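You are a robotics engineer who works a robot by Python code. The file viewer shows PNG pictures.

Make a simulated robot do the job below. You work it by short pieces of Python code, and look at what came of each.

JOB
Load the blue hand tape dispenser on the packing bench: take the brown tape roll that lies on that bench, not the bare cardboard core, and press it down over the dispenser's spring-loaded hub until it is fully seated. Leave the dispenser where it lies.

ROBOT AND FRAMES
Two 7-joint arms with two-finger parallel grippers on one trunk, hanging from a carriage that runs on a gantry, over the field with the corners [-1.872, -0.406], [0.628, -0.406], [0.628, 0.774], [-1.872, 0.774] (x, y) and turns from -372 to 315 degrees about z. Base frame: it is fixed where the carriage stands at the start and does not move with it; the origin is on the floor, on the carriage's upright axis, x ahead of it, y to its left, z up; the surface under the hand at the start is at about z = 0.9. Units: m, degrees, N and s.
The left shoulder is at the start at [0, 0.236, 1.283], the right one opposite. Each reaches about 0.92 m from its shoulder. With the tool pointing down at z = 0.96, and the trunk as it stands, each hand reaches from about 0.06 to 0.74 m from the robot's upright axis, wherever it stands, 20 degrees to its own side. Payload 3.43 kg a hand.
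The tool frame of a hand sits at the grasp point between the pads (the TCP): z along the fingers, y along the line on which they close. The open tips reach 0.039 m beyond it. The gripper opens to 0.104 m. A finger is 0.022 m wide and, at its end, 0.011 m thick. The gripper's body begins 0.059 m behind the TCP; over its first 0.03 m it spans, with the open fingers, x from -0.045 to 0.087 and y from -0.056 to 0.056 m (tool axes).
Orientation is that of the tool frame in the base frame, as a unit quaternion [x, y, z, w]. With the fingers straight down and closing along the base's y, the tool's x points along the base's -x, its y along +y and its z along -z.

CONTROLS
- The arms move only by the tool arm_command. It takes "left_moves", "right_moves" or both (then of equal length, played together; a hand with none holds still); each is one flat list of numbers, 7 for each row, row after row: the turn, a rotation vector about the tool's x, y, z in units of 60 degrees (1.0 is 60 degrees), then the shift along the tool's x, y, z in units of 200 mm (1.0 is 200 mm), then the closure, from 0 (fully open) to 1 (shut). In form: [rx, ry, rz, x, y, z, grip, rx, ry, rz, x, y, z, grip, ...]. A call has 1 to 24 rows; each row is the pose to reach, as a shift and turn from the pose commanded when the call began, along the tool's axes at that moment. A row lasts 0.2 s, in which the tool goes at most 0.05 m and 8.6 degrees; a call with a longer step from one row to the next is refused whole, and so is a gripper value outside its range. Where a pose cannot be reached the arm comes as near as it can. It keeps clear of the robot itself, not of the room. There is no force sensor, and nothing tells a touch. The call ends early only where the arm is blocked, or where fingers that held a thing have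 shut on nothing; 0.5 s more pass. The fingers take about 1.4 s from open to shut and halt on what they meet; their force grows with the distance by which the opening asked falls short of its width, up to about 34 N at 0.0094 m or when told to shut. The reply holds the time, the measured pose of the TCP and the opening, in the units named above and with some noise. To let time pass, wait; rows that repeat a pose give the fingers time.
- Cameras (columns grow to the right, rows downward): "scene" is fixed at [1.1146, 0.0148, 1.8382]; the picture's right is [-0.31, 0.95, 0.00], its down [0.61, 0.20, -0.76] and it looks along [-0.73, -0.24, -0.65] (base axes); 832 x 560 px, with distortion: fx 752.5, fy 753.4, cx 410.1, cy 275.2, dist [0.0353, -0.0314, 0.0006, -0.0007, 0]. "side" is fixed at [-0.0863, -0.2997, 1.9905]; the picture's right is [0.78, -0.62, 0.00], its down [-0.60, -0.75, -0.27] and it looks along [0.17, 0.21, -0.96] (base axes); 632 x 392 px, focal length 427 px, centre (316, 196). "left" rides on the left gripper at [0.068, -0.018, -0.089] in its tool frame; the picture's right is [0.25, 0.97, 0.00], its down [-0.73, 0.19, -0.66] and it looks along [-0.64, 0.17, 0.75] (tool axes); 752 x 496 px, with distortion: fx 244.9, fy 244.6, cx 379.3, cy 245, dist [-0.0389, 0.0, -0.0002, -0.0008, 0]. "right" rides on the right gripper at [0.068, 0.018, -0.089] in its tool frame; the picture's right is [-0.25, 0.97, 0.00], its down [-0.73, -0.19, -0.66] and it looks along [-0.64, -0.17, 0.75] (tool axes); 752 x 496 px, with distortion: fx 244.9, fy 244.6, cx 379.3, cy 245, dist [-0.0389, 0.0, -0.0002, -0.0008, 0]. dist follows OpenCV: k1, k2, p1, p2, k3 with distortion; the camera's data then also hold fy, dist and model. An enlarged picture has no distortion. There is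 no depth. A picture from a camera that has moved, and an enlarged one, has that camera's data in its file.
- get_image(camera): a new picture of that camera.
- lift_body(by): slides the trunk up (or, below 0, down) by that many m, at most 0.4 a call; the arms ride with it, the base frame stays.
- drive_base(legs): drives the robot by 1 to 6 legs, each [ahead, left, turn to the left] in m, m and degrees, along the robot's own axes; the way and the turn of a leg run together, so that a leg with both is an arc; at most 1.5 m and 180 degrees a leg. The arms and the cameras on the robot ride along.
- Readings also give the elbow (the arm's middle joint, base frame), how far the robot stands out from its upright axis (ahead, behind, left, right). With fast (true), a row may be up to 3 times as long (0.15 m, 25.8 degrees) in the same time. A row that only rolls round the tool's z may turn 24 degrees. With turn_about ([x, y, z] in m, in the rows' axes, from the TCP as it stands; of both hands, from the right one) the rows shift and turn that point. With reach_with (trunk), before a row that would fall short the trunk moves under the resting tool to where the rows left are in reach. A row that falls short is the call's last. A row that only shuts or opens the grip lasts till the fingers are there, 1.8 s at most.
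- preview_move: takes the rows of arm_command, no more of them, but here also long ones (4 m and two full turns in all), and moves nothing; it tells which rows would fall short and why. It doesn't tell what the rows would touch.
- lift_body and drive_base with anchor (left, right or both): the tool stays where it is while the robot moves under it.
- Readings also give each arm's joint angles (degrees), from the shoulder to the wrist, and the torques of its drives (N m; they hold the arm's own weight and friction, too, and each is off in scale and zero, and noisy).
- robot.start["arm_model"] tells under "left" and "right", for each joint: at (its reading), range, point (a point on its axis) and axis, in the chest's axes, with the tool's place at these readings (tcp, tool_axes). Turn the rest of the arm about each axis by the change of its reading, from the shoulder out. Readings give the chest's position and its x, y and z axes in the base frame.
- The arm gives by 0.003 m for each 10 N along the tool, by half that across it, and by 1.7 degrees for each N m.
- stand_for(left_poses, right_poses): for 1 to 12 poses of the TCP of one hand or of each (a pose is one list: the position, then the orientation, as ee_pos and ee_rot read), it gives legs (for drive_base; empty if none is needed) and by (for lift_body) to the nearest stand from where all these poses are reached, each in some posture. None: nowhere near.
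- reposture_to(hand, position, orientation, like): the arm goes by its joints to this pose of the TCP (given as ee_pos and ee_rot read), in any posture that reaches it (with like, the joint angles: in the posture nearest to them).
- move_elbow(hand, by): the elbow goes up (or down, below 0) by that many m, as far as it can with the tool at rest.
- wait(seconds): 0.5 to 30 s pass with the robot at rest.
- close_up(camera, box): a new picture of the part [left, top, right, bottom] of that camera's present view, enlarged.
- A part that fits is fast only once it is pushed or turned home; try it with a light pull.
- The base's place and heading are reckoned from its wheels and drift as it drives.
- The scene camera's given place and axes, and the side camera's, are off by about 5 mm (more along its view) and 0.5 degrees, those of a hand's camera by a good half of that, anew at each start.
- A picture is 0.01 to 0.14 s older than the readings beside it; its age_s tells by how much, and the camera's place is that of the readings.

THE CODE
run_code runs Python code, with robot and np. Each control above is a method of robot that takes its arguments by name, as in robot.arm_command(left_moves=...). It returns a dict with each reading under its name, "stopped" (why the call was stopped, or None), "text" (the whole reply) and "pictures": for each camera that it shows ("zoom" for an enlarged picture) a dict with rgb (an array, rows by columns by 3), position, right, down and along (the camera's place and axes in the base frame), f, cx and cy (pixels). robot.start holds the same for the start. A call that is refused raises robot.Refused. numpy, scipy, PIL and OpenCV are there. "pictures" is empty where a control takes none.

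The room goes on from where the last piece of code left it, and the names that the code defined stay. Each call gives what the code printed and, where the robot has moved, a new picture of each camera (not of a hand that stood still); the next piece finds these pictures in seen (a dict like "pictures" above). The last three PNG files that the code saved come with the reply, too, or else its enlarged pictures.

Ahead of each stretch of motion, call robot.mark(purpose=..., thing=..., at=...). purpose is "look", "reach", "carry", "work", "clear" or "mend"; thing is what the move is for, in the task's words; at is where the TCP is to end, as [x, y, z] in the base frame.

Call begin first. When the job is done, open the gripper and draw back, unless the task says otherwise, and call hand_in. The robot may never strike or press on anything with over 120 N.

Request:
begin()

```text
The code runs in /workdir/runs/start0.
time: 0.0
left_ee_pos: [0.5309, -0.0043, 1.1343]
left_ee_rot: [0.0, 1.0, 0.001, 0.0]
left_grip_width: 0.1042
left_joint angles: [-24.4, 29.5, 69.6, 19.0, 105.8, 163.9, 130.2]
left_joint torques: [0.47, 22.94, 15.18, 9.59, -0.31, 0.16, 0.02]
left_elbow: [0.2134, 0.1407, 1.205]
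right_ee_pos: [0.4755, -0.4958, 1.1631]
right_ee_rot: [0.0, 1.0, 0.0, -0.001]
right_grip_width: 0.1041
right_joint angles: [28.6, 21.7, 92.8, 3.6, 105.8, 163.9, 77.2]
right_joint torques: [0.92, 20.46, 13.06, 7.68, 0.22, -0.07, 0.01]
right_elbow: [0.1667, -0.3286, 1.2342]
trunk travel left (down, up): [-0.296, 0.344]
robot x, y, heading: [-0.0, -0.0025, -0.3]
stands out: [0.595, 0.096, 0.33, 0.561]
chest position: [-0.0005, -0.0005, 1.2826]
chest axes: [[1.0, 0.0, 0.0], [0.0, 1.0, 0.0], [0.0, 0.0, 1.0]]
at 0 s; pictures: scene, right, left, side
```

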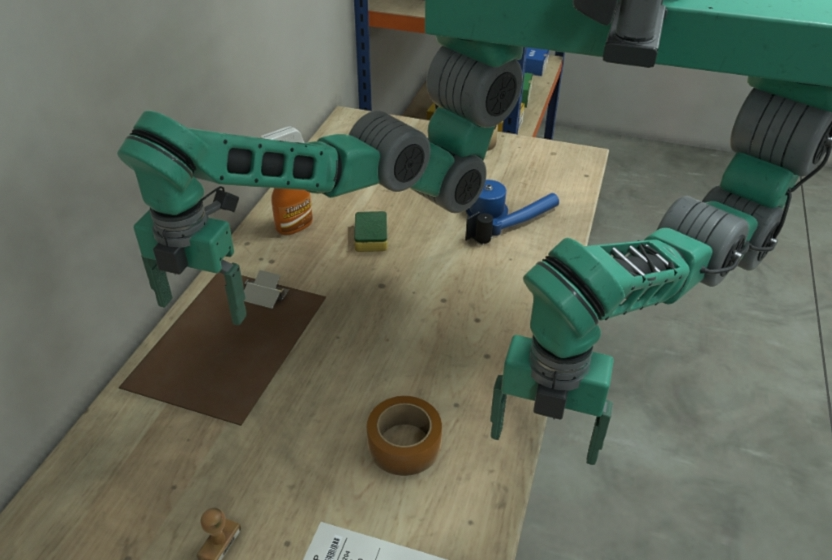

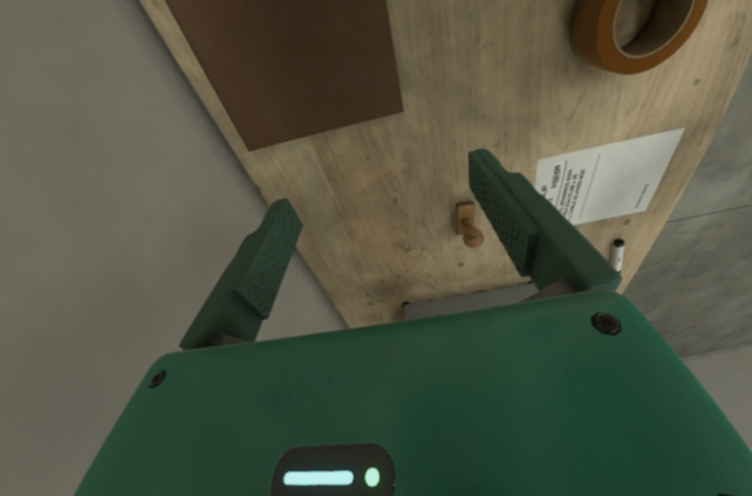

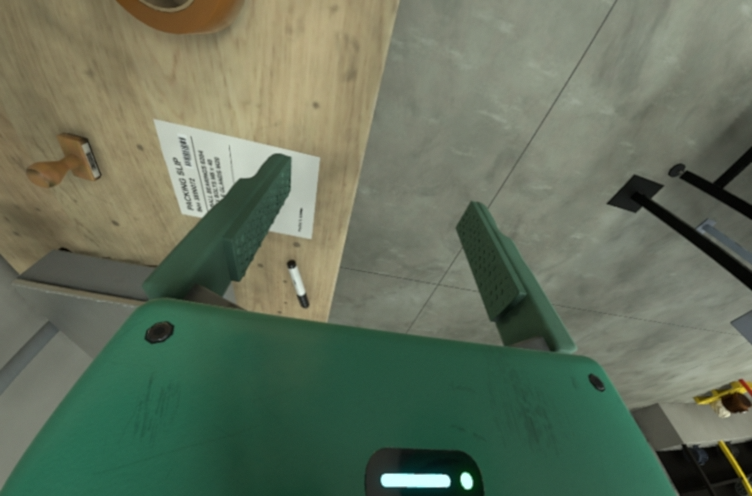

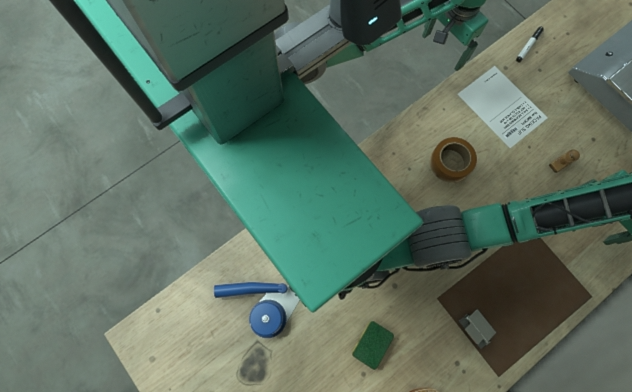

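```python
from PIL import Image
import json
print(robot.start.keys())
for k,v in robot.start['pictures'].items():
    print(k,{a:(b if a!='rgb' else b.shape) for a,b in v.items()})
print(robot.start['arm_model'])
def save(p,name):
    Image.fromarray(np.asarray(p['rgb']).astype(np.uint8)).save(name)
Z={}
for name,cam,box in [('sd','side',[205,260,325,350]),('cd','scene',[450,165,575,255]),('cr','scene',[345,385,465,485])]:
    r=robot.close_up(camera=cam,box=box)
    p=r['pictures']['zoom'];Z[name]=p;save(p,name+'.png')
    print(name,{a:(b if a!='rgb' else b.shape) for a,b in p.items()})
```

```text
dict_keys(['stopped', 'text', 'time', 'left_ee_pos', 'left_ee_rot', 'left_grip_width', 'left_joint angles', 'left_joint torques', 'left_elbow', 'right_ee_pos', 'right_ee_rot', 'right_grip_width', 'right_joint angles', 'right_joint torques', 'right_elbow', 'trunk travel left (down, up)', 'robot x, y, heading', 'stands out', 'chest position', 'chest axes', 'pictures', 'arm_model'])
scene {'position': array([1.1146, 0.0148, 1.8382]), 'right': array([-0.31  ,  0.9507,  0.    ]), 'down': array([ 0.6148,  0.2005, -0.7627]), 'along': array([-0.7252, -0.2365, -0.6467]), 'f': 752.5, 'cx': 410.1, 'cy': 275.2, 'fy': 753.4, 'dist': array([ 0.0353, -0.0314,  0.0006, -0.0007,  0.    ]), 'model': 'radial', 'age_s': 0.034, 'rgb': (560, 832, 3)}
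right {'position': array([ 0.407 , -0.4767,  1.2518]), 'right': array([ 2.547e-01,  9.671e-01, -2.000e-04]), 'down': array([ 0.7278, -0.1915,  0.6585]), 'along': array([ 0.6368, -0.1678, -0.7526]), 'f': 244.9, 'cx': 379.3, 'cy': 245.0, 'fy': 244.6, 'dist': array([-0.0389,  0.    , -0.0002, -0.0008,  0.    ]), 'model': 'radial', 'age_s': 0.036, 'rgb': (496, 752, 3)}
left {'position': array([ 0.463, -0.023,  1.223]), 'right': array([-0.2524,  0.9676,  0.001 ]), 'down': array([0.7292, 0.1895, 0.6575]), 'along': array([ 0.636 ,  0.1666, -0.7535]), 'f': 244.9, 'cx': 379.3, 'cy': 245.0, 'fy': 244.6, 'dist': array([-0.0389,  0.    , -0.0002, -0.0008,  0.    ]), 'model': 'radial', 'age_s': 0.031, 'rgb': (496, 752, 3)}
side {'position': array([-0.0863, -0.2997,  1.9905]), 'right': array([ 0.7831, -0.6219,  0.    ]), 'down': array([-0.5994, -0.7548, -0.2666]), 'along': array([ 0.1658,  0.2088, -0.9638]), 'f': 427.4, 'cx': 316.0, 'cy': 196.0, 'age_s': 0.037, 'rgb': (392, 632, 3)}
{'left': {'at': [-24.37, 29.46, 69.6, 18.98, 105.82, 163.86, 130.2], 'range': [[-107.0, 107.0], [-66.0, 124.0], [-26.0, 95.0], [2.0, 147.0], [-164.0, 164.0], [-164.0, 164.0], [-172.0, 172.0]], 'point': [[0.0, 0.2359, 0.1028], [0.0, 0.2359, 0.0], [0.0724, 0.2031, -0.1408], [0.2125, 0.1396, -0.0783], [0.3255, 0.0885, -0.0547], [0.5313, -0.0048, 0.0657], [0.5313, -0.0048, -0.0043]], 'axis': [[0.0, 0.0, 1.0], [-0.4127, -0.9109, 0.0], [-0.4127, -0.9109, 0.0], [-0.4127, -0.9109, 0.0], [-0.8039, 0.3642, -0.4701], [-0.6614, 0.5588, 0.5002], [0.0, -0.0001, 1.0]], 'slides': [False, False, False, False, False, False, False], 'tcp': [0.5313, -0.0048, -0.1488], 'tool_axes': [[-1.0, 0.0, 0.0], [0.0, 1.0, 0.0001], [0.0, 0.0001, -1.0]]}, 'right': {'at': [28.6, 21.69, 92.79, 3.58, 105.83, 163.87, 77.23], 'range': [[-107.0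, 107.0], [-66.0, 124.0], [-26.0, 95.0], [2.0, 147.0], [-164.0, 164.0], [-164.0, 164.0], [-172.0, 172.0]], 'point': [[0.0, -0.2359, 0.1028], [0.0, -0.2359, 0.0], [0.0525, -0.2645, -0.1502], [0.168, -0.3275, -0.0491], [0.2769, -0.3869, -0.0255], [0.4753, -0.4951, 0.095], [0.4753, -0.4951, 0.025]], 'axis': [[0.0, 0.0, -1.0], [-0.4787, -0.878, 0.0], [-0.4787, -0.878, 0.0], [-0.4787, -0.878, 0.0], [0.7747, -0.4225, 0.4705], [0.8447, -0.1915, -0.4998], [0.0004, -0.0001, -1.0]], 'slides': [False, False, False, False, False, False, False], 'tcp': [0.4754, -0.4951, -0.1195], 'tool_axes': [[-1.0, 0.0001, -0.0004], [0.0001, 1.0, -0.0001], [0.0004, -0.0001, -1.0]]}}
sd {'position': array([-0.0863, -0.2997,  1.9905]), 'right': array([ 0.7831, -0.6219,  0.    ]), 'down': array([-0.5994, -0.7548, -0.2666]), 'along': array([ 0.1658,  0.2088, -0.9638]), 'f': 1861.5, 'cx': 538.1, 'cy': -278.8, 'age_s': 0.037, 'rgb': (392, 632, 3)}
cd {'position': array([1.1146, 0.0148, 1.8382]), 'right': array([-0.31  ,  0.9507,  0.    ]), 'down': array([ 0.6148,  0.2005, -0.7627]), 'along': array([-0.7252, -0.2365, -0.6467]), 'f': 4714.0, 'cx': -224.9, 'cy': 689.3, 'age_s': 0.034, 'rgb': (563, 832, 3)}
cr {'position': array([1.1146, 0.0148, 1.8382]), 'right': array([-0.31  ,  0.9507,  0.    ]), 'down': array([ 0.6148,  0.2005, -0.7627]), 'along': array([-0.7252, -0.2365, -0.6467]), 'f': 4261.4, 'cx': 444.5, 'cy': -620.1, 'age_s': 0.034, 'rgb': (563, 832, 3)}
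at 0 s; pictures: sd.png, cd.png, cr.png
```

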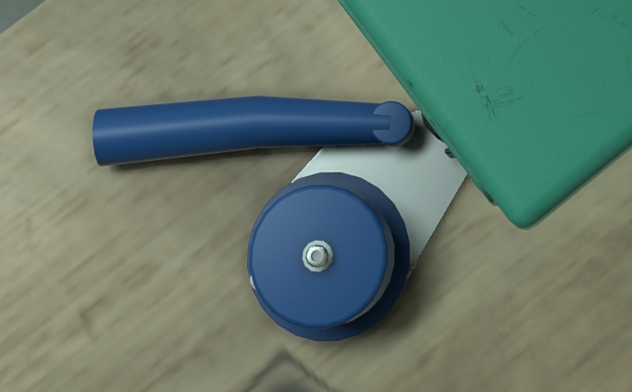

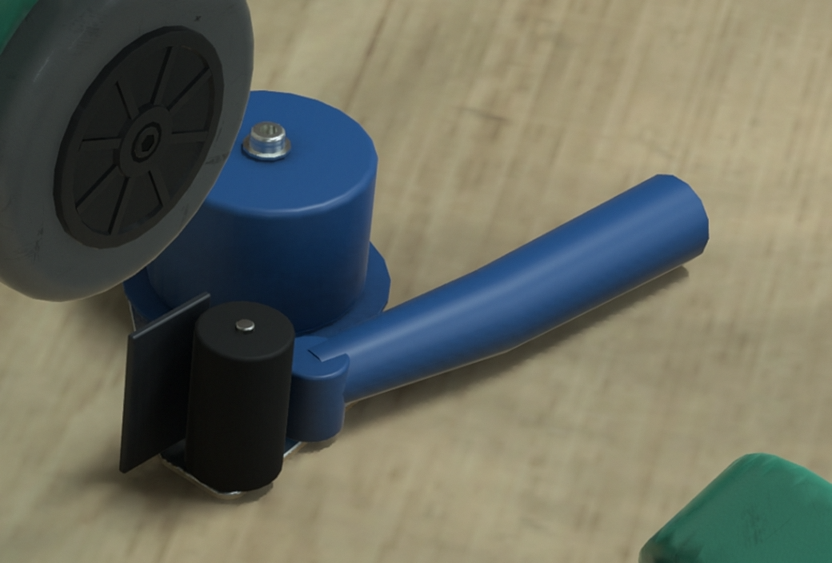

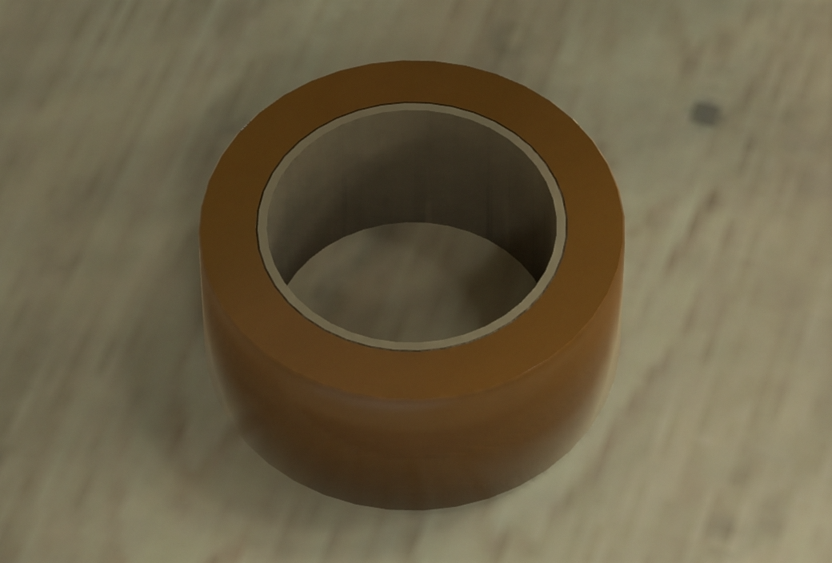

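```python
import cv2
from scipy.spatial.transform import Rotation as Rot
from scipy.optimize import least_squares
def ray(p,u,v):
    fy=p.get('fy',p['f'])
    if 'dist' in p and p['dist'] is not None:
        K=np.array([[p['f'],0,p['cx']],[0,fy,p['cy']],[0,0,1]])
        x,y=cv2.undistortPoints(np.array([[[u,v]]],float),K,np.array(p['dist'],float))[0,0]
    else: x,y=(u-p['cx'])/p['f'],(v-p['cy'])/fy
    d=np.array(p['right'])*x+np.array(p['down'])*y+np.array(p['along'])
    return np.array(p['position'],float),d/np.linalg.norm(d)
def onz(p,u,v,z):
    o,d=ray(p,u,v);return o+d*(z-o[2])/d[2]
def proj(p,P):
    P=np.atleast_2d(P)-np.array(p['position'])
    c=np.stack([P@p['right'],P@p['down'],P@p['along']],1)
    K=np.array([[p['f'],0,p['cx']],[0,p.get('fy',p['f']),p['cy']],[0,0,1]])
    return cv2.projectPoints(c,np.zeros(3),np.zeros(3),K,np.array(p.get('dist',np.zeros(5)),float))[0][:,0]
def tri(*rs):
    A=np.zeros((3,3));b=np.zeros(3)
    for o,d in rs:
        M=np.eye(3)-np.outer(d,d);A+=M;b+=M@o
    P=np.linalg.solve(A,b)
    return P,[np.linalg.norm(np.cross(P-o,d)) for o,d in rs]
print('screw top',tri(ray(Z['sd'],316,256),ray(Z['cd'],267,129)))
for name,cam,box in [('sr','side',[405,125,505,190]),('rr','right',[560,0,720,100]),('sd2','side',[225,275,325,345])]:
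    r=robot.close_up(camera=cam,box=box)
    p=r['pictures']['zoom'];Z[name]=p;save(p,name+'.png')
    print(name,{a:(b if a!='rgb' else b.shape) for a,b in p.items()})
```

```text
screw top (array([-0.1840115 , -0.23591032,  0.96915972]), [np.float64(0.001182702195796228), np.float64(0.0011827021957962558)])
sr {'position': array([-0.0863, -0.2997,  1.9905]), 'right': array([ 0.7831, -0.6219,  0.    ]), 'down': array([-0.5994, -0.7548, -0.2666]), 'along': array([ 0.1658,  0.2088, -0.9638]), 'f': 2577.5, 'cx': -522.3, 'cy': 428.2, 'age_s': 0.037, 'rgb': (392, 632, 3)}
rr {'position': array([ 0.407 , -0.4767,  1.2518]), 'right': array([ 2.547e-01,  9.671e-01, -2.000e-04]), 'down': array([ 0.7278, -0.1915,  0.6585]), 'along': array([ 0.6368, -0.1678, -0.7526]), 'f': 829.2, 'cx': -637.2, 'cy': 1002.4, 'age_s': 0.036, 'rgb': (497, 752, 3)}
sd2 {'position': array([-0.0863, -0.2997,  1.9905]), 'right': array([ 0.7831, -0.6219,  0.    ]), 'down': array([-0.5994, -0.7548, -0.2666]), 'along': array([ 0.1658,  0.2088, -0.9638]), 'f': 2393.4, 'cx': 545.6, 'cy': -442.4, 'age_s': 0.037, 'rgb': (392, 632, 3)}
at 0 s; pictures: sr.png, rr.png, sd2.png
```

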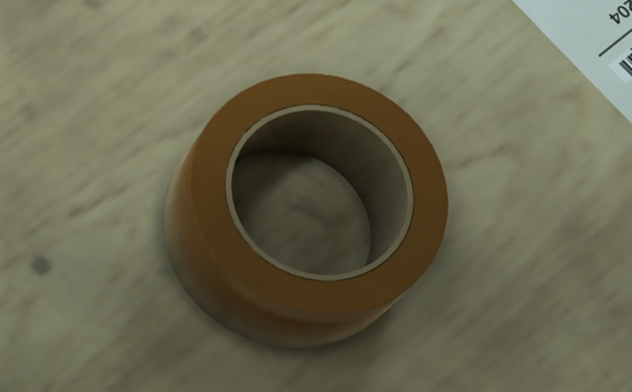

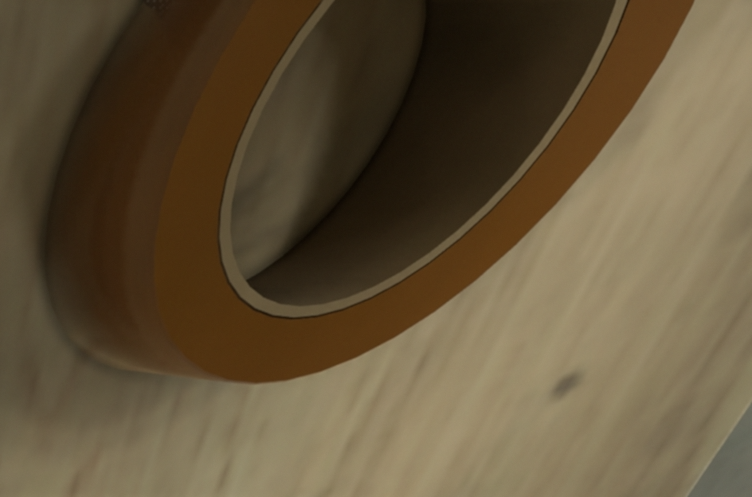

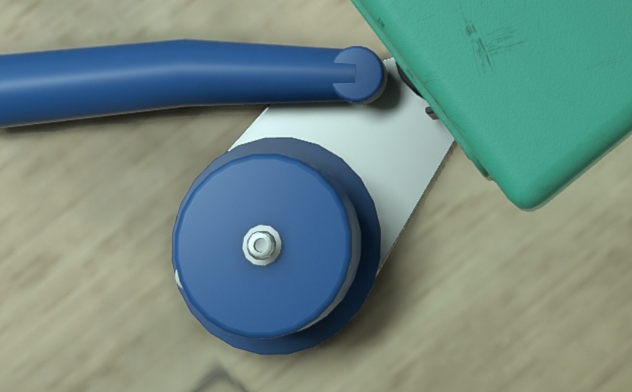

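```python
print('roll top c',tri(ray(Z['cr'],412,225),ray(Z['sr'],320,192.5)))
def circ(c,r,n=120):
    t=np.linspace(0,2*np.pi,n);return np.array(c)+np.stack([r*np.cos(t),r*np.sin(t),0*t],1)
def fitc(p,pts,z):
    P=np.array([onz(p,u,v,z) for u,v in pts])[:,:2]
    f=lambda x:np.linalg.norm(P-x[:2],axis=1)-x[2]
    s=least_squares(f,[*P.mean(0),0.04]);return s.x.round(4),np.abs(s.fun).max().round(4)
for z in (0.945,0.95,0.955):
    print(z,'cr core out',fitc(Z['cr'],[(258,226),(566,226),(412,102),(412,351)],z),'in',fitc(Z['cr'],[(267,226),(557,226),(412,110),(412,342)],z),'out',fitc(Z['cr'],[(200,230),(625,230),(412,60)],z))
    print('   sr core out',fitc(Z['sr'],[(226,187),(414,198),(312,104),(328,281)],z),'out',fitc(Z['sr'],[(305,73),(448,200),(192,185)],z))
    print('   rr',fitc(Z['rr'],[(220,218),(297,318),(320,2),(628,3),(500,200)],z))
for z in (0.895,0.9,0.905):
    print(z,'bottom',onz(Z['cr'],415,510,z),onz(Z['cr'],413,222,z))
for z in (.955,.96,.965):
    print(z,'hub top',fitc(Z['sd2'],[(176,246),(354,246),(265,154),(265,338)],z),fitc(Z['cd'],[(378,155),(270,91),(275,217),(205,203),(340,200),(340,108)],z))
for z in (.905,.91):
    print(z,'flange',fitc(Z['sd2'],[(172,246),(381,246),(277,137),(277,355)],z),fitc(Z['cd'],[(390,283),(373,243),(125,292),(140,320),(380,310)],z))
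```

```text
roll top c (array([ 0.44305072, -0.21504452,  0.94593249]), [np.float64(0.0017840598503660722), np.float64(0.0017840598503661579)])
0.945 cr core out (array([ 0.4413, -0.2137,  0.0407]), np.float64(0.0003)) in (array([ 0.4413, -0.2137,  0.0381]), np.float64(0.0001)) out (array([ 0.4413, -0.2136,  0.0558]), np.float64(0.0))
   sr core out (array([ 0.4443, -0.2164,  0.0406]), np.float64(0.0001)) out (array([ 0.4444, -0.2162,  0.0551]), np.float64(0.0))
   rr (array([ 0.4437, -0.2116,  0.0407]), np.float64(0.0002))
0.95 cr core out (array([ 0.4451, -0.2125,  0.0405]), np.float64(0.0003)) in (array([ 0.4451, -0.2125,  0.0379]), np.float64(0.0001)) out (array([ 0.4451, -0.2123,  0.0555]), np.float64(0.0))
   sr core out (array([ 0.4417, -0.2168,  0.0404]), np.float64(0.0001)) out (array([ 0.4419, -0.2166,  0.0548]), np.float64(0.0))
   rr (array([ 0.4431, -0.2159,  0.04  ]), np.float64(0.0002))
0.955 cr core out (array([ 0.4489, -0.2112,  0.0403]), np.float64(0.0003)) in (array([ 0.4489, -0.2112,  0.0377]), np.float64(0.0001)) out (array([ 0.4489, -0.211 ,  0.0552]), np.float64(0.0))
   sr core out (array([ 0.4392, -0.2172,  0.0402]), np.float64(0.0001)) out (array([ 0.4393, -0.217 ,  0.0546]), np.float64(0.0))
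   rr (array([ 0.4425, -0.2202,  0.0394]), np.float64(0.0002))
0.895 bottom [ 0.49242548 -0.19619006  0.895     ] [ 0.4032332  -0.22638417  0.895     ]
0.9 bottom [ 0.4957237  -0.19507158  0.9       ] [ 0.40700423 -0.22510563  0.9       ]
0.905 bottom [ 0.49902191 -0.1939531   0.905     ] [ 0.41077525 -0.22382709  0.905     ]
0.955 hub top (array([-0.184 , -0.2351,  0.0369]), np.float64(0.0001)) (array([-0.1913, -0.2388,  0.0376]), np.float64(0.0011))
0.96 hub top (array([-0.1835, -0.2354,  0.0367]), np.float64(0.0001)) (array([-0.1839, -0.2373,  0.0374]), np.float64(0.0011))
0.965 hub top (array([-0.1831, -0.2357,  0.0365]), np.float64(0.0001)) (array([-0.1765, -0.2359,  0.0372]), np.float64(0.0011))
0.905 flange (array([-0.1847, -0.235 ,  0.0456]), np.float64(0.0001)) (array([-0.1901, -0.239 ,  0.0465]), np.float64(0.0013))
0.91 flange (array([-0.1843, -0.2353,  0.0454]), np.float64(0.0001)) (array([-0.1832, -0.2376,  0.0463]), np.float64(0.0012))
at 0 s; pictures: none, as the robot has not moved
```

```python
S=robot.start['pictures']
for n,(u,v,z) in dict(c1=(337,106,.9),c2=(608,149,.9),edge=(518,555,.9),bottle=(293,228,.9),sponge=(371,240,.9),shelf_foot=(548,140,0),core=(492,145,.9)).items(): print(n,onz(S['scene'],u,v,z).round(3))
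print('side corner',onz(S['side'],105,334,.9))
for z in (0.3,0.6,0.9): print(z,onz(S['scene'],362,105,z).round(2),onz(S['scene'],512,130,z).round(2))
for name,cam,box in [('far','scene',[240,0,640,270]),('fr','right',[430,130,640,310]),('fl','right',[160,180,370,360])]:
    r=robot.close_up(camera=cam,box=box)
    p=r['pictures']['zoom'];Z[name]=p;save(p,name+'.png')
```

```text
c1 [-0.528 -0.722  0.9  ]
c2 [-0.528 -0.022  0.9  ]
edge [ 0.567 -0.012  0.9  ]
bottle [-0.006 -0.607  0.9  ]
sponge [-0.018 -0.439  0.9  ]
shelf_foot [-2.101 -0.34   0.   ]
core [-0.461 -0.291  0.9  ]
side corner [-0.51666937 -0.01706263  0.9       ]
0.3 [-1.62 -1.09  0.3 ] [-1.61 -0.44  0.3 ]
0.6 [-1.09 -0.88  0.6 ] [-1.08 -0.35  0.6 ]
0.9 [-0.55 -0.66  0.9 ] [-0.55 -0.26  0.9 ]
at 0 s; pictures: far.png, fr.png, fl.png
```

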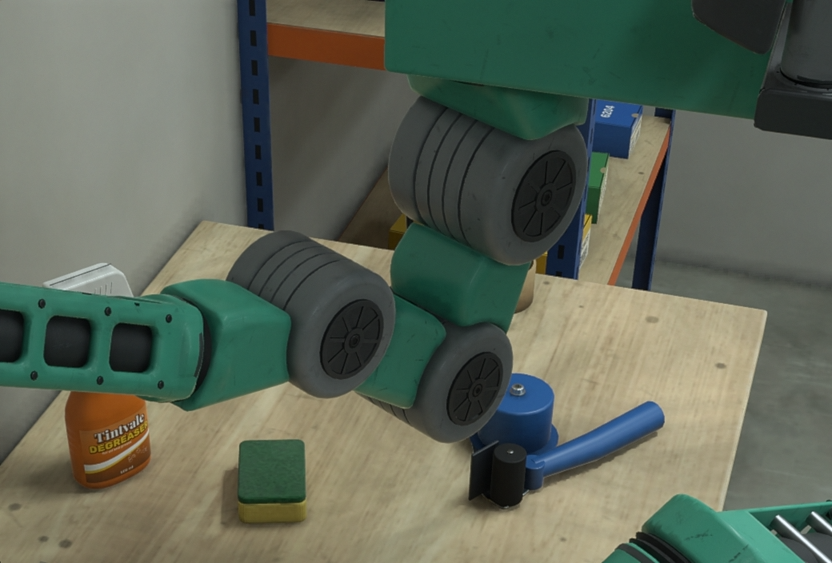

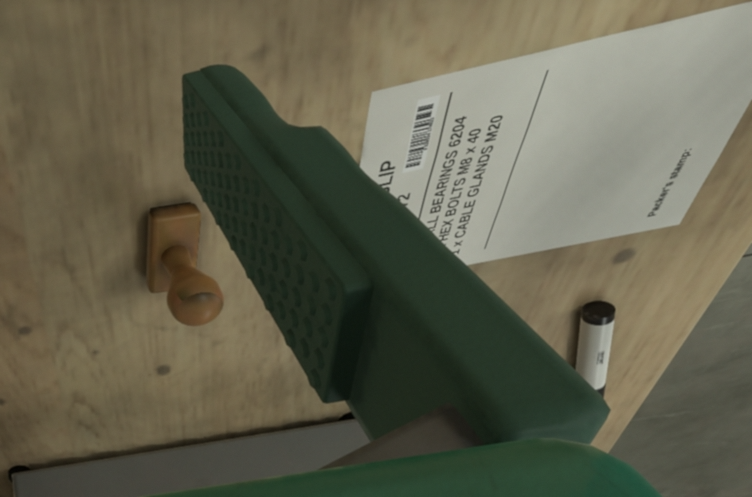

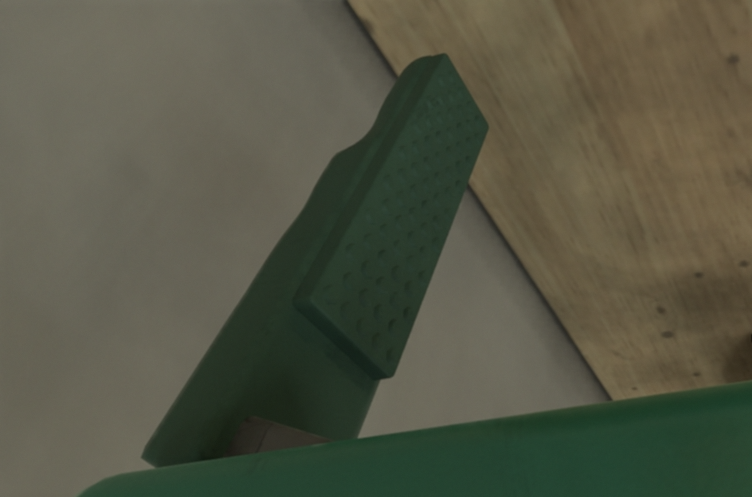

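```python
RD=Rot.from_quat([0,1,0,0])
cmd={'p':np.array([0.4754,-0.4951,1.1631]),'R':RD,'g':0.0}
def clos(w): return float(np.clip(1-w/0.104,0,1))
def rows_for(wps):
    out=[]
    for p,R,g in wps:
        rv=(cmd['R'].inv()*R).as_rotvec(degrees=True)/60
        sh=cmd['R'].inv().apply(np.array(p)-cmd['p'])/0.2
        out+=[*map(float,rv),*map(float,sh),float(g)]
    return out
def show(r):
    for k in ('stopped','time','right_ee_pos','right_ee_rot','right_grip_width','right_joint angles','right_joint torques','right_elbow','robot x, y, heading','chest position','stands out'):
        print(k,r.get(k))
def go(wps):
    r=robot.arm_command(right_moves=rows_for(wps))
    cmd.update(p=np.array(wps[-1][0],float),R=wps[-1][1],g=wps[-1][2])
    show(r);return r
def ease(n):
    t=np.arange(1,n+1)/n;return t*t*(3-2*t)
def bez(ctrl,n,g0,g1,R=None):
    ctrl=np.array(ctrl,float);tt=np.linspace(0,1,200)
    from math import comb
    k=len(ctrl)-1
    C=sum(comb(k,i)*((1-tt)**(k-i)*tt**i)[:,None]*ctrl[i] for i in range(k+1))
    L=np.r_[0,np.cumsum(np.linalg.norm(np.diff(C,axis=0),axis=1))];L/=max(L[-1],1e-9)
    return [(np.array([np.interp(s,L,C[:,j]) for j in range(3)]),R or cmd['R'],g0+(g1-g0)*s) for s in ease(n)]
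pre=np.array([0.4435,-0.168,1.015])
w=bez([cmd['p'],[0.4435,-0.19,1.11],pre],13,0,clos(0.05))
print(max(np.linalg.norm(a[0]-b[0]) for a,b in zip(w,w[1:])))
pv=robot.preview_move(right_moves=rows_for(w+[(pre-[0,0,.047],RD,.5)]));print(pv['text'])
```

```text
0.04313068194797508
right hand would fall short: row 2, 3, 4, 5, 6, 7, 8, 9, 10, 11, 12, 13, 14 (row 2: joint 3, 4, 6 at its end (1 is at the shoulder); short by 0.01 m and 0.0 degrees; another posture of the arm reaches the last pose; with reach_with the robot looks for a place from which the rows are in reach)
at 0 s; pictures: scene, side
```

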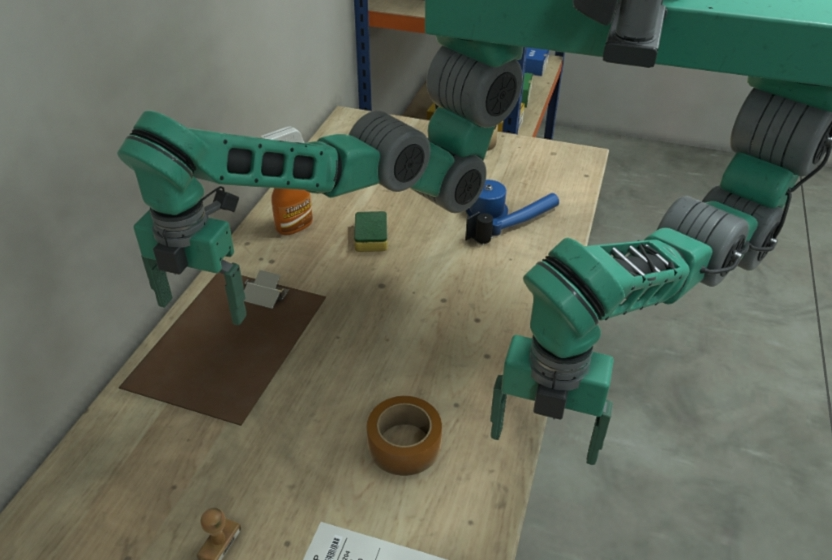

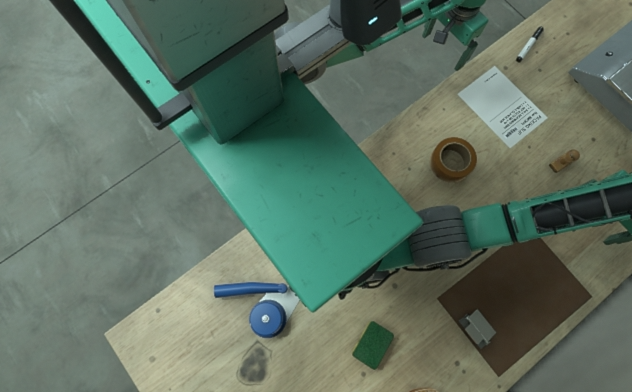

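```python
AM=robot.start['arm_model']
def fk(side,q):
    m=AM[side];R=np.eye(3);t=np.zeros(3);pts=[]
    for i in range(7):
        p=np.array(m['point'][i]);a=np.array(m['axis'][i])
        pts.append(R@p+t)
        Ri=Rot.from_rotvec(a/np.linalg.norm(a)*np.radians(q[i]-m['at'][i])).as_matrix()
        t=R@(p-Ri@p)+t;R=R@Ri
    return R@np.array(m['tcp'])+t,R@np.array(m['tool_axes']).T,np.array(pts)
def ik(side,p,R,q0):
    rg=np.array(AM[side]['range'])
    def f(q):
        a,b,_=fk(side,q)
        return np.r_[(a-p)*1000,Rot.from_matrix(b@R.as_matrix().T).as_rotvec()*300,(q-q0)*0.003]
    s=least_squares(f,np.clip(q0,rg[:,0]+.01,rg[:,1]-.01),bounds=(rg[:,0],rg[:,1]))
    return s.x,np.linalg.norm(s.fun[:6])
q0=np.array(AM['right']['at'])
for z in (1.16,1.10,1.05,1.0,0.96,0.9):
    s=''
    for r_ in (0.25,0.3,0.35,0.4,0.45,0.5,0.55,0.6):
        q,e=ik('right',np.array([r_,-0.236,z-1.2826]),RD,q0);s+=f'{r_}:{e:5.1f}  '
    print(z,s)
for P in ([0.4435,-0.168,1.015],[0.4435,-0.168,0.968],[0.4435,-0.168,1.06]):
    q,e=ik('right',np.array(P)-[0,0,1.2826],RD,q0);print(q.round(),round(e,1));print((fk('right',q)[2]+[0,0,1.2826]).round(3))
```

```text
1.16 0.25:109.5  0.3: 90.6  0.35: 90.4  0.4: 86.0  0.45: 68.5  0.5: 32.9  0.55:  0.0  0.6:  0.0  
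1.1 0.25: 72.5  0.3: 53.4  0.35: 51.8  0.4: 47.9  0.45: 32.9  0.5:  4.6  0.55:  0.0  0.6:  0.0  
1.05 0.25: 40.7  0.3: 23.2  0.35: 19.6  0.4: 15.5  0.45:  1.4  0.5:  0.0  0.55:  0.0  0.6:  0.0  
1.0 0.25:  8.2  0.3:  0.0  0.35:  0.0  0.4:  0.0  0.45:  0.0  0.5:  0.0  0.55:  0.0  0.6:  0.0  
0.96 0.25:  0.0  0.3:  0.0  0.35:  0.0  0.4:  0.0  0.45:  0.0  0.5:  0.0  0.55:  0.0  0.6:  0.0  
0.9 0.25:  0.0  0.3:  0.0  0.35:  0.0  0.4:  0.0  0.45:  0.0  0.5:  0.0  0.55:  0.0  0.6:  0.0  
[ -9. -22.  82.  58. 106. 164. 114.] 0.0
[[ 0.    -0.236  1.385]
 [ 0.    -0.236  1.283]
 [-0.06  -0.245  1.133]
 [ 0.098 -0.221  1.085]
 [ 0.22  -0.202  1.109]
 [ 0.443 -0.168  1.23 ]
 [ 0.443 -0.168  1.16 ]]
[ -9. -22.  73.  63. 116. 152. 125.] 0.0
[[ 0.    -0.236  1.385]
 [ 0.    -0.236  1.283]
 [-0.059 -0.245  1.132]
 [ 0.089 -0.222  1.061]
 [ 0.213 -0.203  1.076]
 [ 0.443 -0.168  1.183]
 [ 0.443 -0.168  1.113]]
[ -9. -24.  95.  48. 106. 164. 114.] 8.4
[[ 0.    -0.236  1.385]
 [ 0.    -0.236  1.283]
 [-0.064 -0.246  1.134]
 [ 0.1   -0.221  1.119]
 [ 0.222 -0.202  1.144]
 [ 0.443 -0.168  1.269]
 [ 0.444 -0.168  1.199]]
at 0 s; pictures: none, as the robot has not moved
```

```python
robot.mark(purpose='reach',thing='brown tape roll',at=[0.4435,-0.168,0.969])
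r=robot.lift_body(by=0.13,anchor='right');show(r)
cmd['p']=np.array(r['right_ee_pos'])
w=bez([cmd['p'],[0.4435,-0.19,1.10],pre],13,0,clos(0.05))
pv=robot.preview_move(right_moves=rows_for(w+[(pre-[0,0,.047],RD,.5)]));print(pv['text'])
if 'short' not in pv['text']:
    r=go(w)
```

```text
stopped None
time 2.1
right_ee_pos [0.4755, -0.495, 1.162]
right_ee_rot [0.0, 1.0, 0.0, -0.001]
right_grip_width 0.1041
right_joint angles [28.6, 18.9, 92.3, 6.1, 108.5, 161.0, 79.9]
right_joint torques [0.63, 20.19, 13.17, 7.62, 0.22, -0.1, 0.04]
right_elbow [0.1641, -0.3265, 1.2387]
robot x, y, heading [-0.0, -0.0025, -0.3]
chest position [0.0006, 0.0001, 1.2965]
stands out [0.595, 0.097, 0.33, 0.561]
right hand would fall short: row 3, 4, 5, 6, 7, 8, 9, 10, 11, 12, 13 (row 3: joint 3, 6 at its end (1 is at the shoulder); short by 0.026 m and 0.0 degrees; another posture of the arm reaches the last pose; with reach_with the robot looks for a place from which the rows are in reach)
at 2 s; pictures: scene, left, side
```

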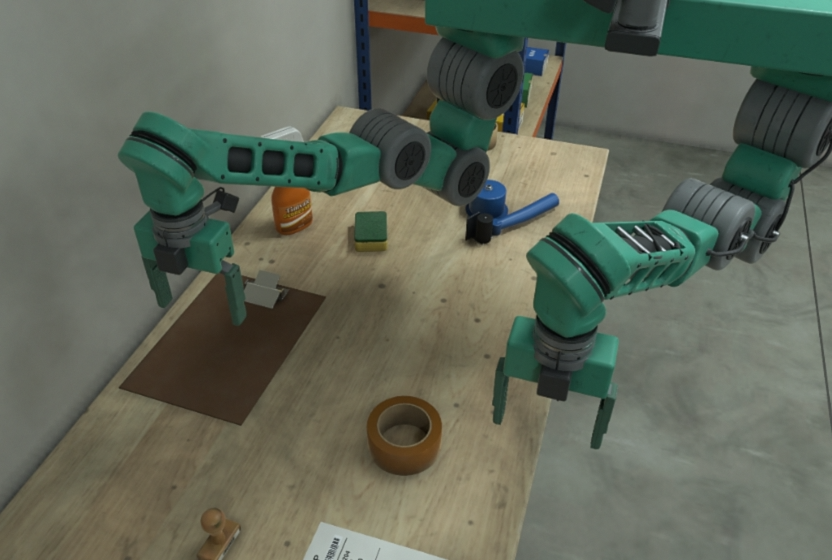

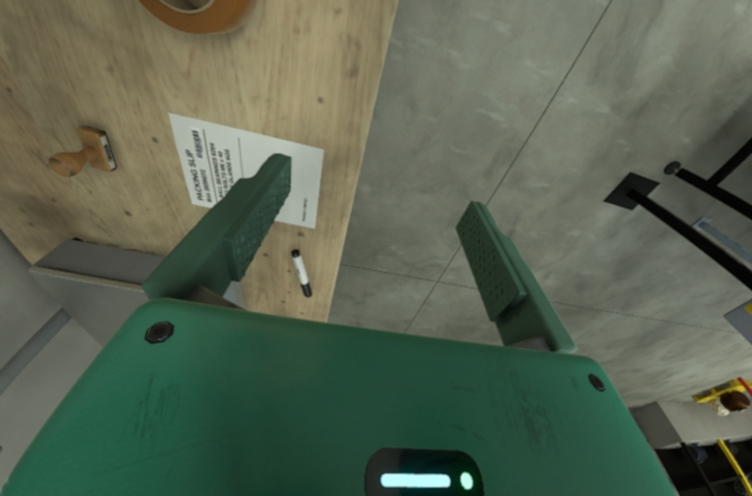

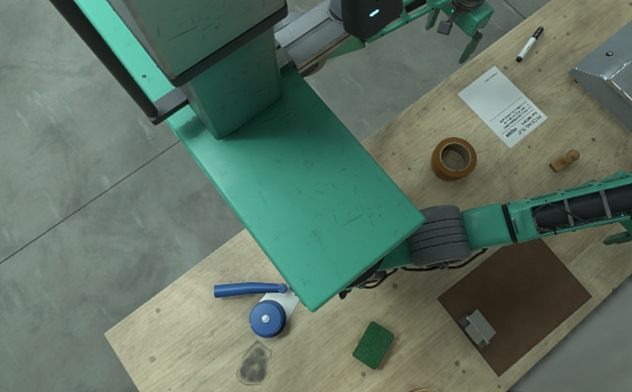

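```python
print(r['text'])
```

```text
time: 2.1
left_ee_pos: [0.5313, -0.004, 1.1635]
left_ee_rot: [0.0, 1.0, 0.001, 0.0]
left_grip_width: 0.1042
left_joint angles: [-24.4, 31.7, 71.9, 14.6, 105.5, 164.3, 129.8]
left_joint torques: [0.33, 23.01, 15.03, 9.57, -0.3, 0.16, 0.03]
left_elbow: [0.2145, 0.14, 1.2325]
right_ee_pos: [0.4755, -0.495, 1.162]
right_ee_rot: [0.0, 1.0, 0.0, -0.001]
right_grip_width: 0.1041
right_joint angles: [28.6, 18.9, 92.3, 6.1, 108.5, 161.0, 79.9]
right_joint torques: [0.63, 20.19, 13.17, 7.62, 0.22, -0.1, 0.04]
right_elbow: [0.1641, -0.3265, 1.2387]
right hand out of reach, approached as far as the arm can: row 1
trunk travel left (down, up): [-0.31, 0.33]
robot x, y, heading: [-0.0, -0.0025, -0.3]
stands out: [0.595, 0.097, 0.33, 0.561]
chest position: [0.0006, 0.0001, 1.2965]
chest axes: [[1.0, 0.0, 0.0], [0.0, 1.0, 0.0], [0.0, 0.0, 1.0]]
at 2 s; pictures: none, as the robot has not moved
```

```python
def check(w,chest,q):
    out=[]
    for p,R,g in w:
        q,e=ik('right',np.array(p)-chest,R,q);out.append((q.round(),round(e,1)))
    return out
st=np.array([0.4755,-0.495,1.262])
w=bez([st,[0.51,-0.41,1.19],[0.4435,-0.175,1.11],pre],15,0,clos(0.05))
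ck=check(w,np.array([0,0,1.3965]),np.array(r['right_joint angles']))
for c in ck: print(c)
if max(c[1] for c in ck)<0.3:
    r=robot.lift_body(by=0.10);show(r)
    cmd['p']=np.array(r['right_ee_pos'])
    w=bez([cmd['p'],[0.51,-0.41,1.19],[0.4435,-0.175,1.11],pre],15,0,clos(0.05))
    pv=robot.preview_move(right_moves=rows_for(w+[(pre-[0,0,.047],RD,.5)]));print(pv['text'])
    if 'would fall short' not in pv['text']:
        r=go(w)
```

```text
(array([ 28.,  18.,  92.,   7., 109., 161.,  81.]), np.float64(0.0))
(array([ 27.,  16.,  92.,   9., 109., 160.,  82.]), np.float64(0.0))
(array([ 25.,  12.,  92.,  13., 110., 160.,  85.]), np.float64(0.0))
(array([ 22.,   6.,  93.,  17., 110., 159.,  88.]), np.float64(0.0))
(array([ 19.,   0.,  94.,  23., 111., 158.,  92.]), np.float64(0.0))
(array([ 15.,  -6.,  94.,  29., 112., 158.,  96.]), np.float64(0.0))
(array([ 12., -12.,  92.,  36., 113., 156., 101.]), np.float64(0.0))
(array([  7., -17.,  90.,  42., 114., 155., 107.]), np.float64(0.0))
(array([  3., -20.,  87.,  48., 116., 153., 113.]), np.float64(0.0))
(array([ -1., -22.,  82.,  53., 118., 150., 119.]), np.float64(0.0))
(array([ -4., -23.,  78.,  57., 121., 147., 125.]), np.float64(0.0))
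(array([ -7., -24.,  74.,  60., 124., 143., 130.]), np.float64(0.0))
(array([ -8., -23.,  70.,  62., 127., 139., 135.]), np.float64(0.0))
(array([ -9., -23.,  68.,  62., 129., 137., 137.]), np.float64(0.0))
(array([ -9., -23.,  67.,  62., 129., 136., 138.]), np.float64(0.0))
stopped None
time 4.0
right_ee_pos [0.4759, -0.4948, 1.2623]
right_ee_rot [0.0, 1.0, 0.0, -0.001]
right_grip_width 0.1041
right_joint angles [28.6, 19.8, 93.0, 4.4, 109.1, 160.4, 80.4]
right_joint torques [0.15, 20.1, 13.11, 8.43, 0.28, -0.13, 0.1]
right_elbow [0.1652, -0.3258, 1.3367]
robot x, y, heading [-0.0, -0.0025, -0.3]
chest position [0.0003, 0.0, 1.3922]
stands out [0.595, 0.097, 0.33, 0.561]
every row is in reach
stopped None
time 7.4
right_ee_pos [0.4435, -0.1684, 1.0152]
right_ee_rot [0.002, 1.0, 0.0, 0.002]
right_grip_width 0.0499
right_joint angles [-8.6, -22.4, 65.5, 64.3, 128.5, 136.7, 137.3]
right_joint torques [0.46, 12.37, 13.35, 8.66, 0.15, 0.0, -0.06]
right_elbow [0.0751, -0.2288, 1.1532]
robot x, y, heading [-0.0, -0.0025, -0.3]
chest position [0.0002, -0.0001, 1.395]
stands out [0.595, 0.141, 0.33, 0.317]
at 7 s; pictures: scene, right, left, side
```

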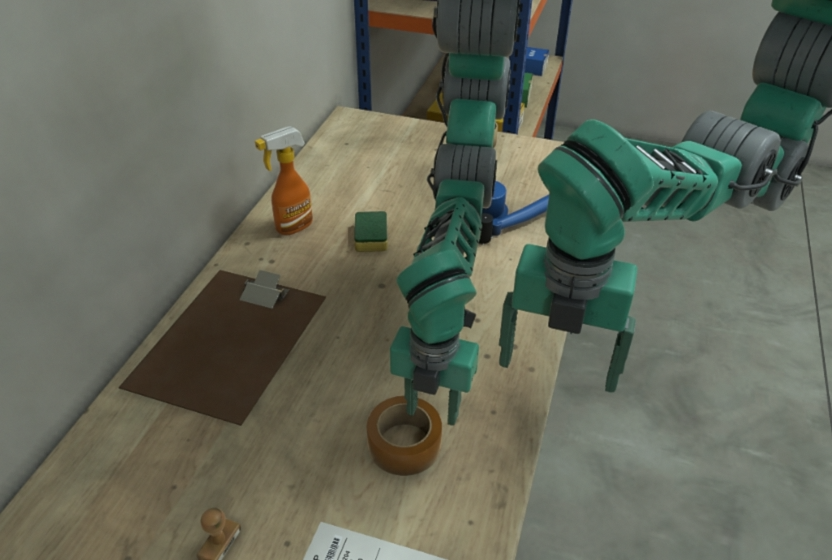

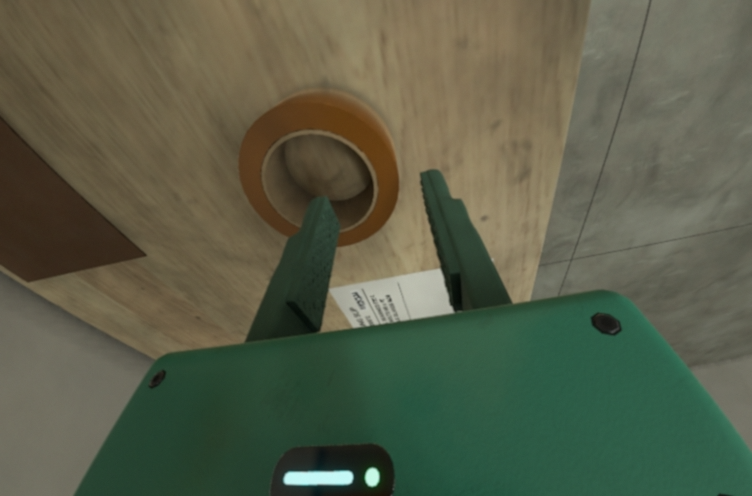

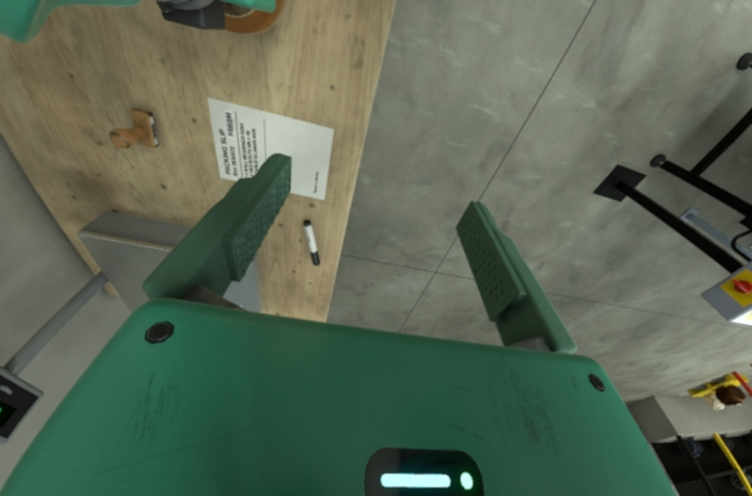

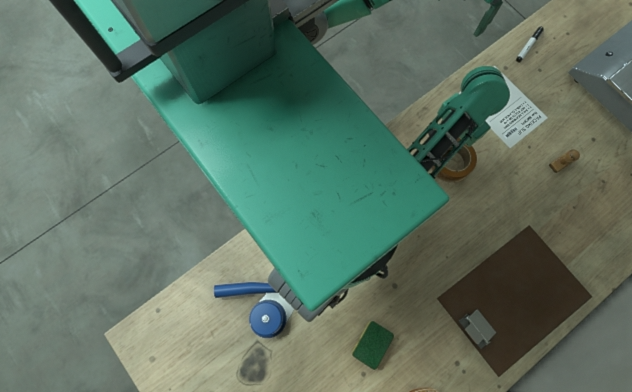

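```python
def cu(name,cam,box):
    r=robot.close_up(camera=cam,box=box);p=r['pictures']['zoom'];Z[name]=p;save(p,name+'.png');return p
def overlay(p,curves,name,pts=()):
    im=np.ascontiguousarray(p['rgb']).astype(np.uint8).copy()
    for C in curves:
        for u,v in proj(p,C):
            if abs(u)<5000 and abs(v)<5000: cv2.circle(im,(int(round(u)),int(round(v))),1,(255,255,0),-1)
    for P in pts:
        u,v=proj(p,P)[0];cv2.drawMarker(im,(int(round(u)),int(round(v))),(255,0,255),cv2.MARKER_CROSS,9,1)
    Image.fromarray(im).save(name)
def tips(r):
    P=np.array(r['right_ee_pos']);R=Rot.from_quat(r['right_ee_rot']);h=r['right_grip_width']/2
    return [P+R.apply([sx*0.011,sy*h,0.039]) for sx in(-1,1) for sy in(-1,1)]
rc=np.array([0.4435,-0.214,0.948])
cs=[circ(rc,.0405,50),circ(rc,.0555,50),circ(rc-[0,0,.048],.038,50)]
p=cu('h1','right',[220,75,490,255]);overlay(p,cs,'h1.png',tips(r))
p=cu('c1','scene',[350,375,490,480]);overlay(p,cs,'c1.png',tips(r))
p=cu('shelf','scene',[330,0,600,180])
```

```text
at 7 s; pictures: h1.png, c1.png, shelf.png
```

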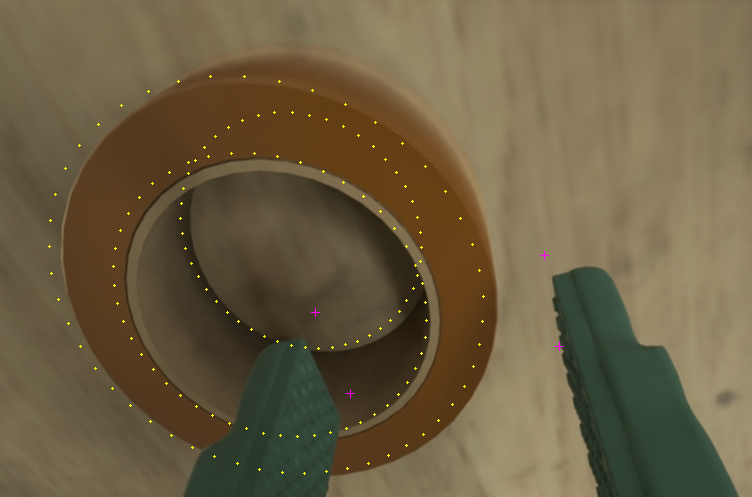

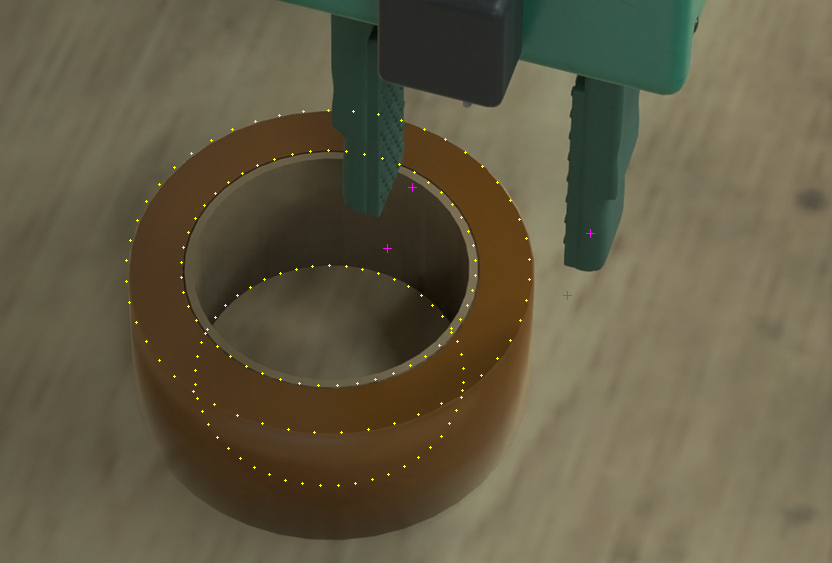

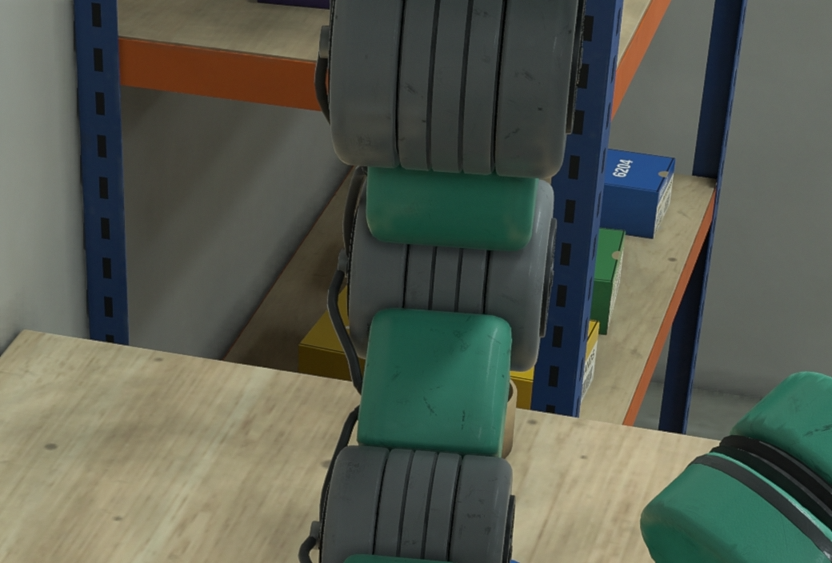

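```python
def totool(r,od):
    P=np.array(r['right_ee_pos']);R=Rot.from_quat(r['right_ee_rot'])
    return R.inv().apply(od[0]-P),R.inv().apply(od[1])
def ony(od,y):
    o,d=od;return (o+d*(y-o[1])/d[1]).round(4)
r0=robot.start
for uv in [(446,55),(489,127),(307,303),(393,375)]: print('open -y',ony(totool(r0,ray(Z['fl'],*uv)),-0.052))
for uv in [(184,75),(185,165),(346,290),(325,400)]: print('open +y',ony(totool(r0,ray(Z['fr'],*uv)),0.052))
for uv in [(303,338),(339,420)]: print('now -y',ony(totool(r,ray(Z['h1'],*uv)),-0.025))
def sh(od,dy): return od[0]-[0,dy,0],od[1]
print('near corner, 4 views',tri(sh(totool(r0,ray(Z['fl'],446,55)),-.052),sh(totool(r0,ray(Z['fr'],184,75)),.052),sh(totool(r,ray(Z['h1'],303,338)),-.025),sh(totool(r,ray(Z['h1'],553,277)),.025)))
print('far corner',tri(sh(totool(r0,ray(Z['fl'],489,127)),-.052),sh(totool(r0,ray(Z['fr'],185,165)),.052),sh(totool(r,ray(Z['h1'],339,420)),-.025)))
for uv in [(380,217),(565,265),(401,166)]:
    o,d=totool(r,ray(Z['c1'],*uv));print([(o+d*(z-o[2])/d[2]).round(4) for z in (0.033,0.036,0.039)])
for z in (.945,.948,.951): print(z,fitc(Z['h1'],[(127,283),(260,158),(440,322),(375,203),(170,384),(360,436),(165,190)],z),fitc(Z['h1'],[(62,250),(497,315),(350,474),(120,385),(110,130)],z))
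for z in (.895,.9,.905): print(z,fitc(Z['h1'],[(190,215),(225,300),(330,351),(400,327)],z))
```

```text
open -y [ 0.0109 -0.052   0.0369]
open -y [-0.0099 -0.052   0.0373]
open -y [ 0.0113 -0.052  -0.0314]
open -y [-0.01   -0.052  -0.0301]
open +y [0.0118 0.052  0.0371]
open +y [-0.0087  0.052   0.0376]
open +y [ 0.0121  0.052  -0.0308]
open +y [-0.0078  0.052  -0.0308]
now -y [ 0.0122 -0.025   0.0256]
now -y [-0.0083 -0.025   0.0249]
near corner, 4 views (array([ 0.01074029, -0.00026163,  0.03338118]), [np.float64(0.0023009535235911675), np.float64(0.002517010129996046), np.float64(0.003013014099084998), np.float64(0.0022584114168498577)])
far corner (array([-0.00969367, -0.00073114,  0.03430373]), [np.float64(0.002286410904324492), np.float64(0.00264387426017406), np.float64(0.004510145274007918)])
[array([-0.0062, -0.0286,  0.033 ]), array([-0.0039, -0.0294,  0.036 ]), array([-0.0015, -0.0302,  0.039 ])]
[array([-0.0062,  0.0228,  0.033 ]), array([-0.0038,  0.0222,  0.036 ]), array([-0.0015,  0.0217,  0.039 ])]
[array([ 0.0123, -0.0287,  0.033 ]), array([ 0.0147, -0.0295,  0.036 ]), array([ 0.0171, -0.0302,  0.039 ])]
0.945 (array([ 0.448 , -0.2128,  0.042 ]), np.float64(0.0005)) (array([ 0.4468, -0.212 ,  0.057 ]), np.float64(0.0004))
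0.948 (array([ 0.4466, -0.2116,  0.0412]), np.float64(0.0005)) (array([ 0.4454, -0.2108,  0.0559]), np.float64(0.0004))
0.951 (array([ 0.4452, -0.2104,  0.0405]), np.float64(0.0005)) (array([ 0.4441, -0.2096,  0.0549]), np.float64(0.0004))
0.895 (array([ 0.4462, -0.2109,  0.0403]), np.float64(0.0002))
0.9 (array([ 0.4445, -0.2095,  0.0393]), np.float64(0.0002))
0.905 (array([ 0.4428, -0.208 ,  0.0384]), np.float64(0.0002))
at 7 s; pictures: none, as the robot has not moved
```

```python
print('now +y',ony(totool(r,ray(Z['h1'],553,277)),0.025))
p=cu('h2','right',[230,155,530,355])
p=cu('c2','scene',[375,325,505,435])
p=cu('c3','scene',[480,240,660,400])
```

```text
now +y [0.0153 0.025  0.0194]
at 7 s; pictures: h2.png, c2.png, c3.png
```

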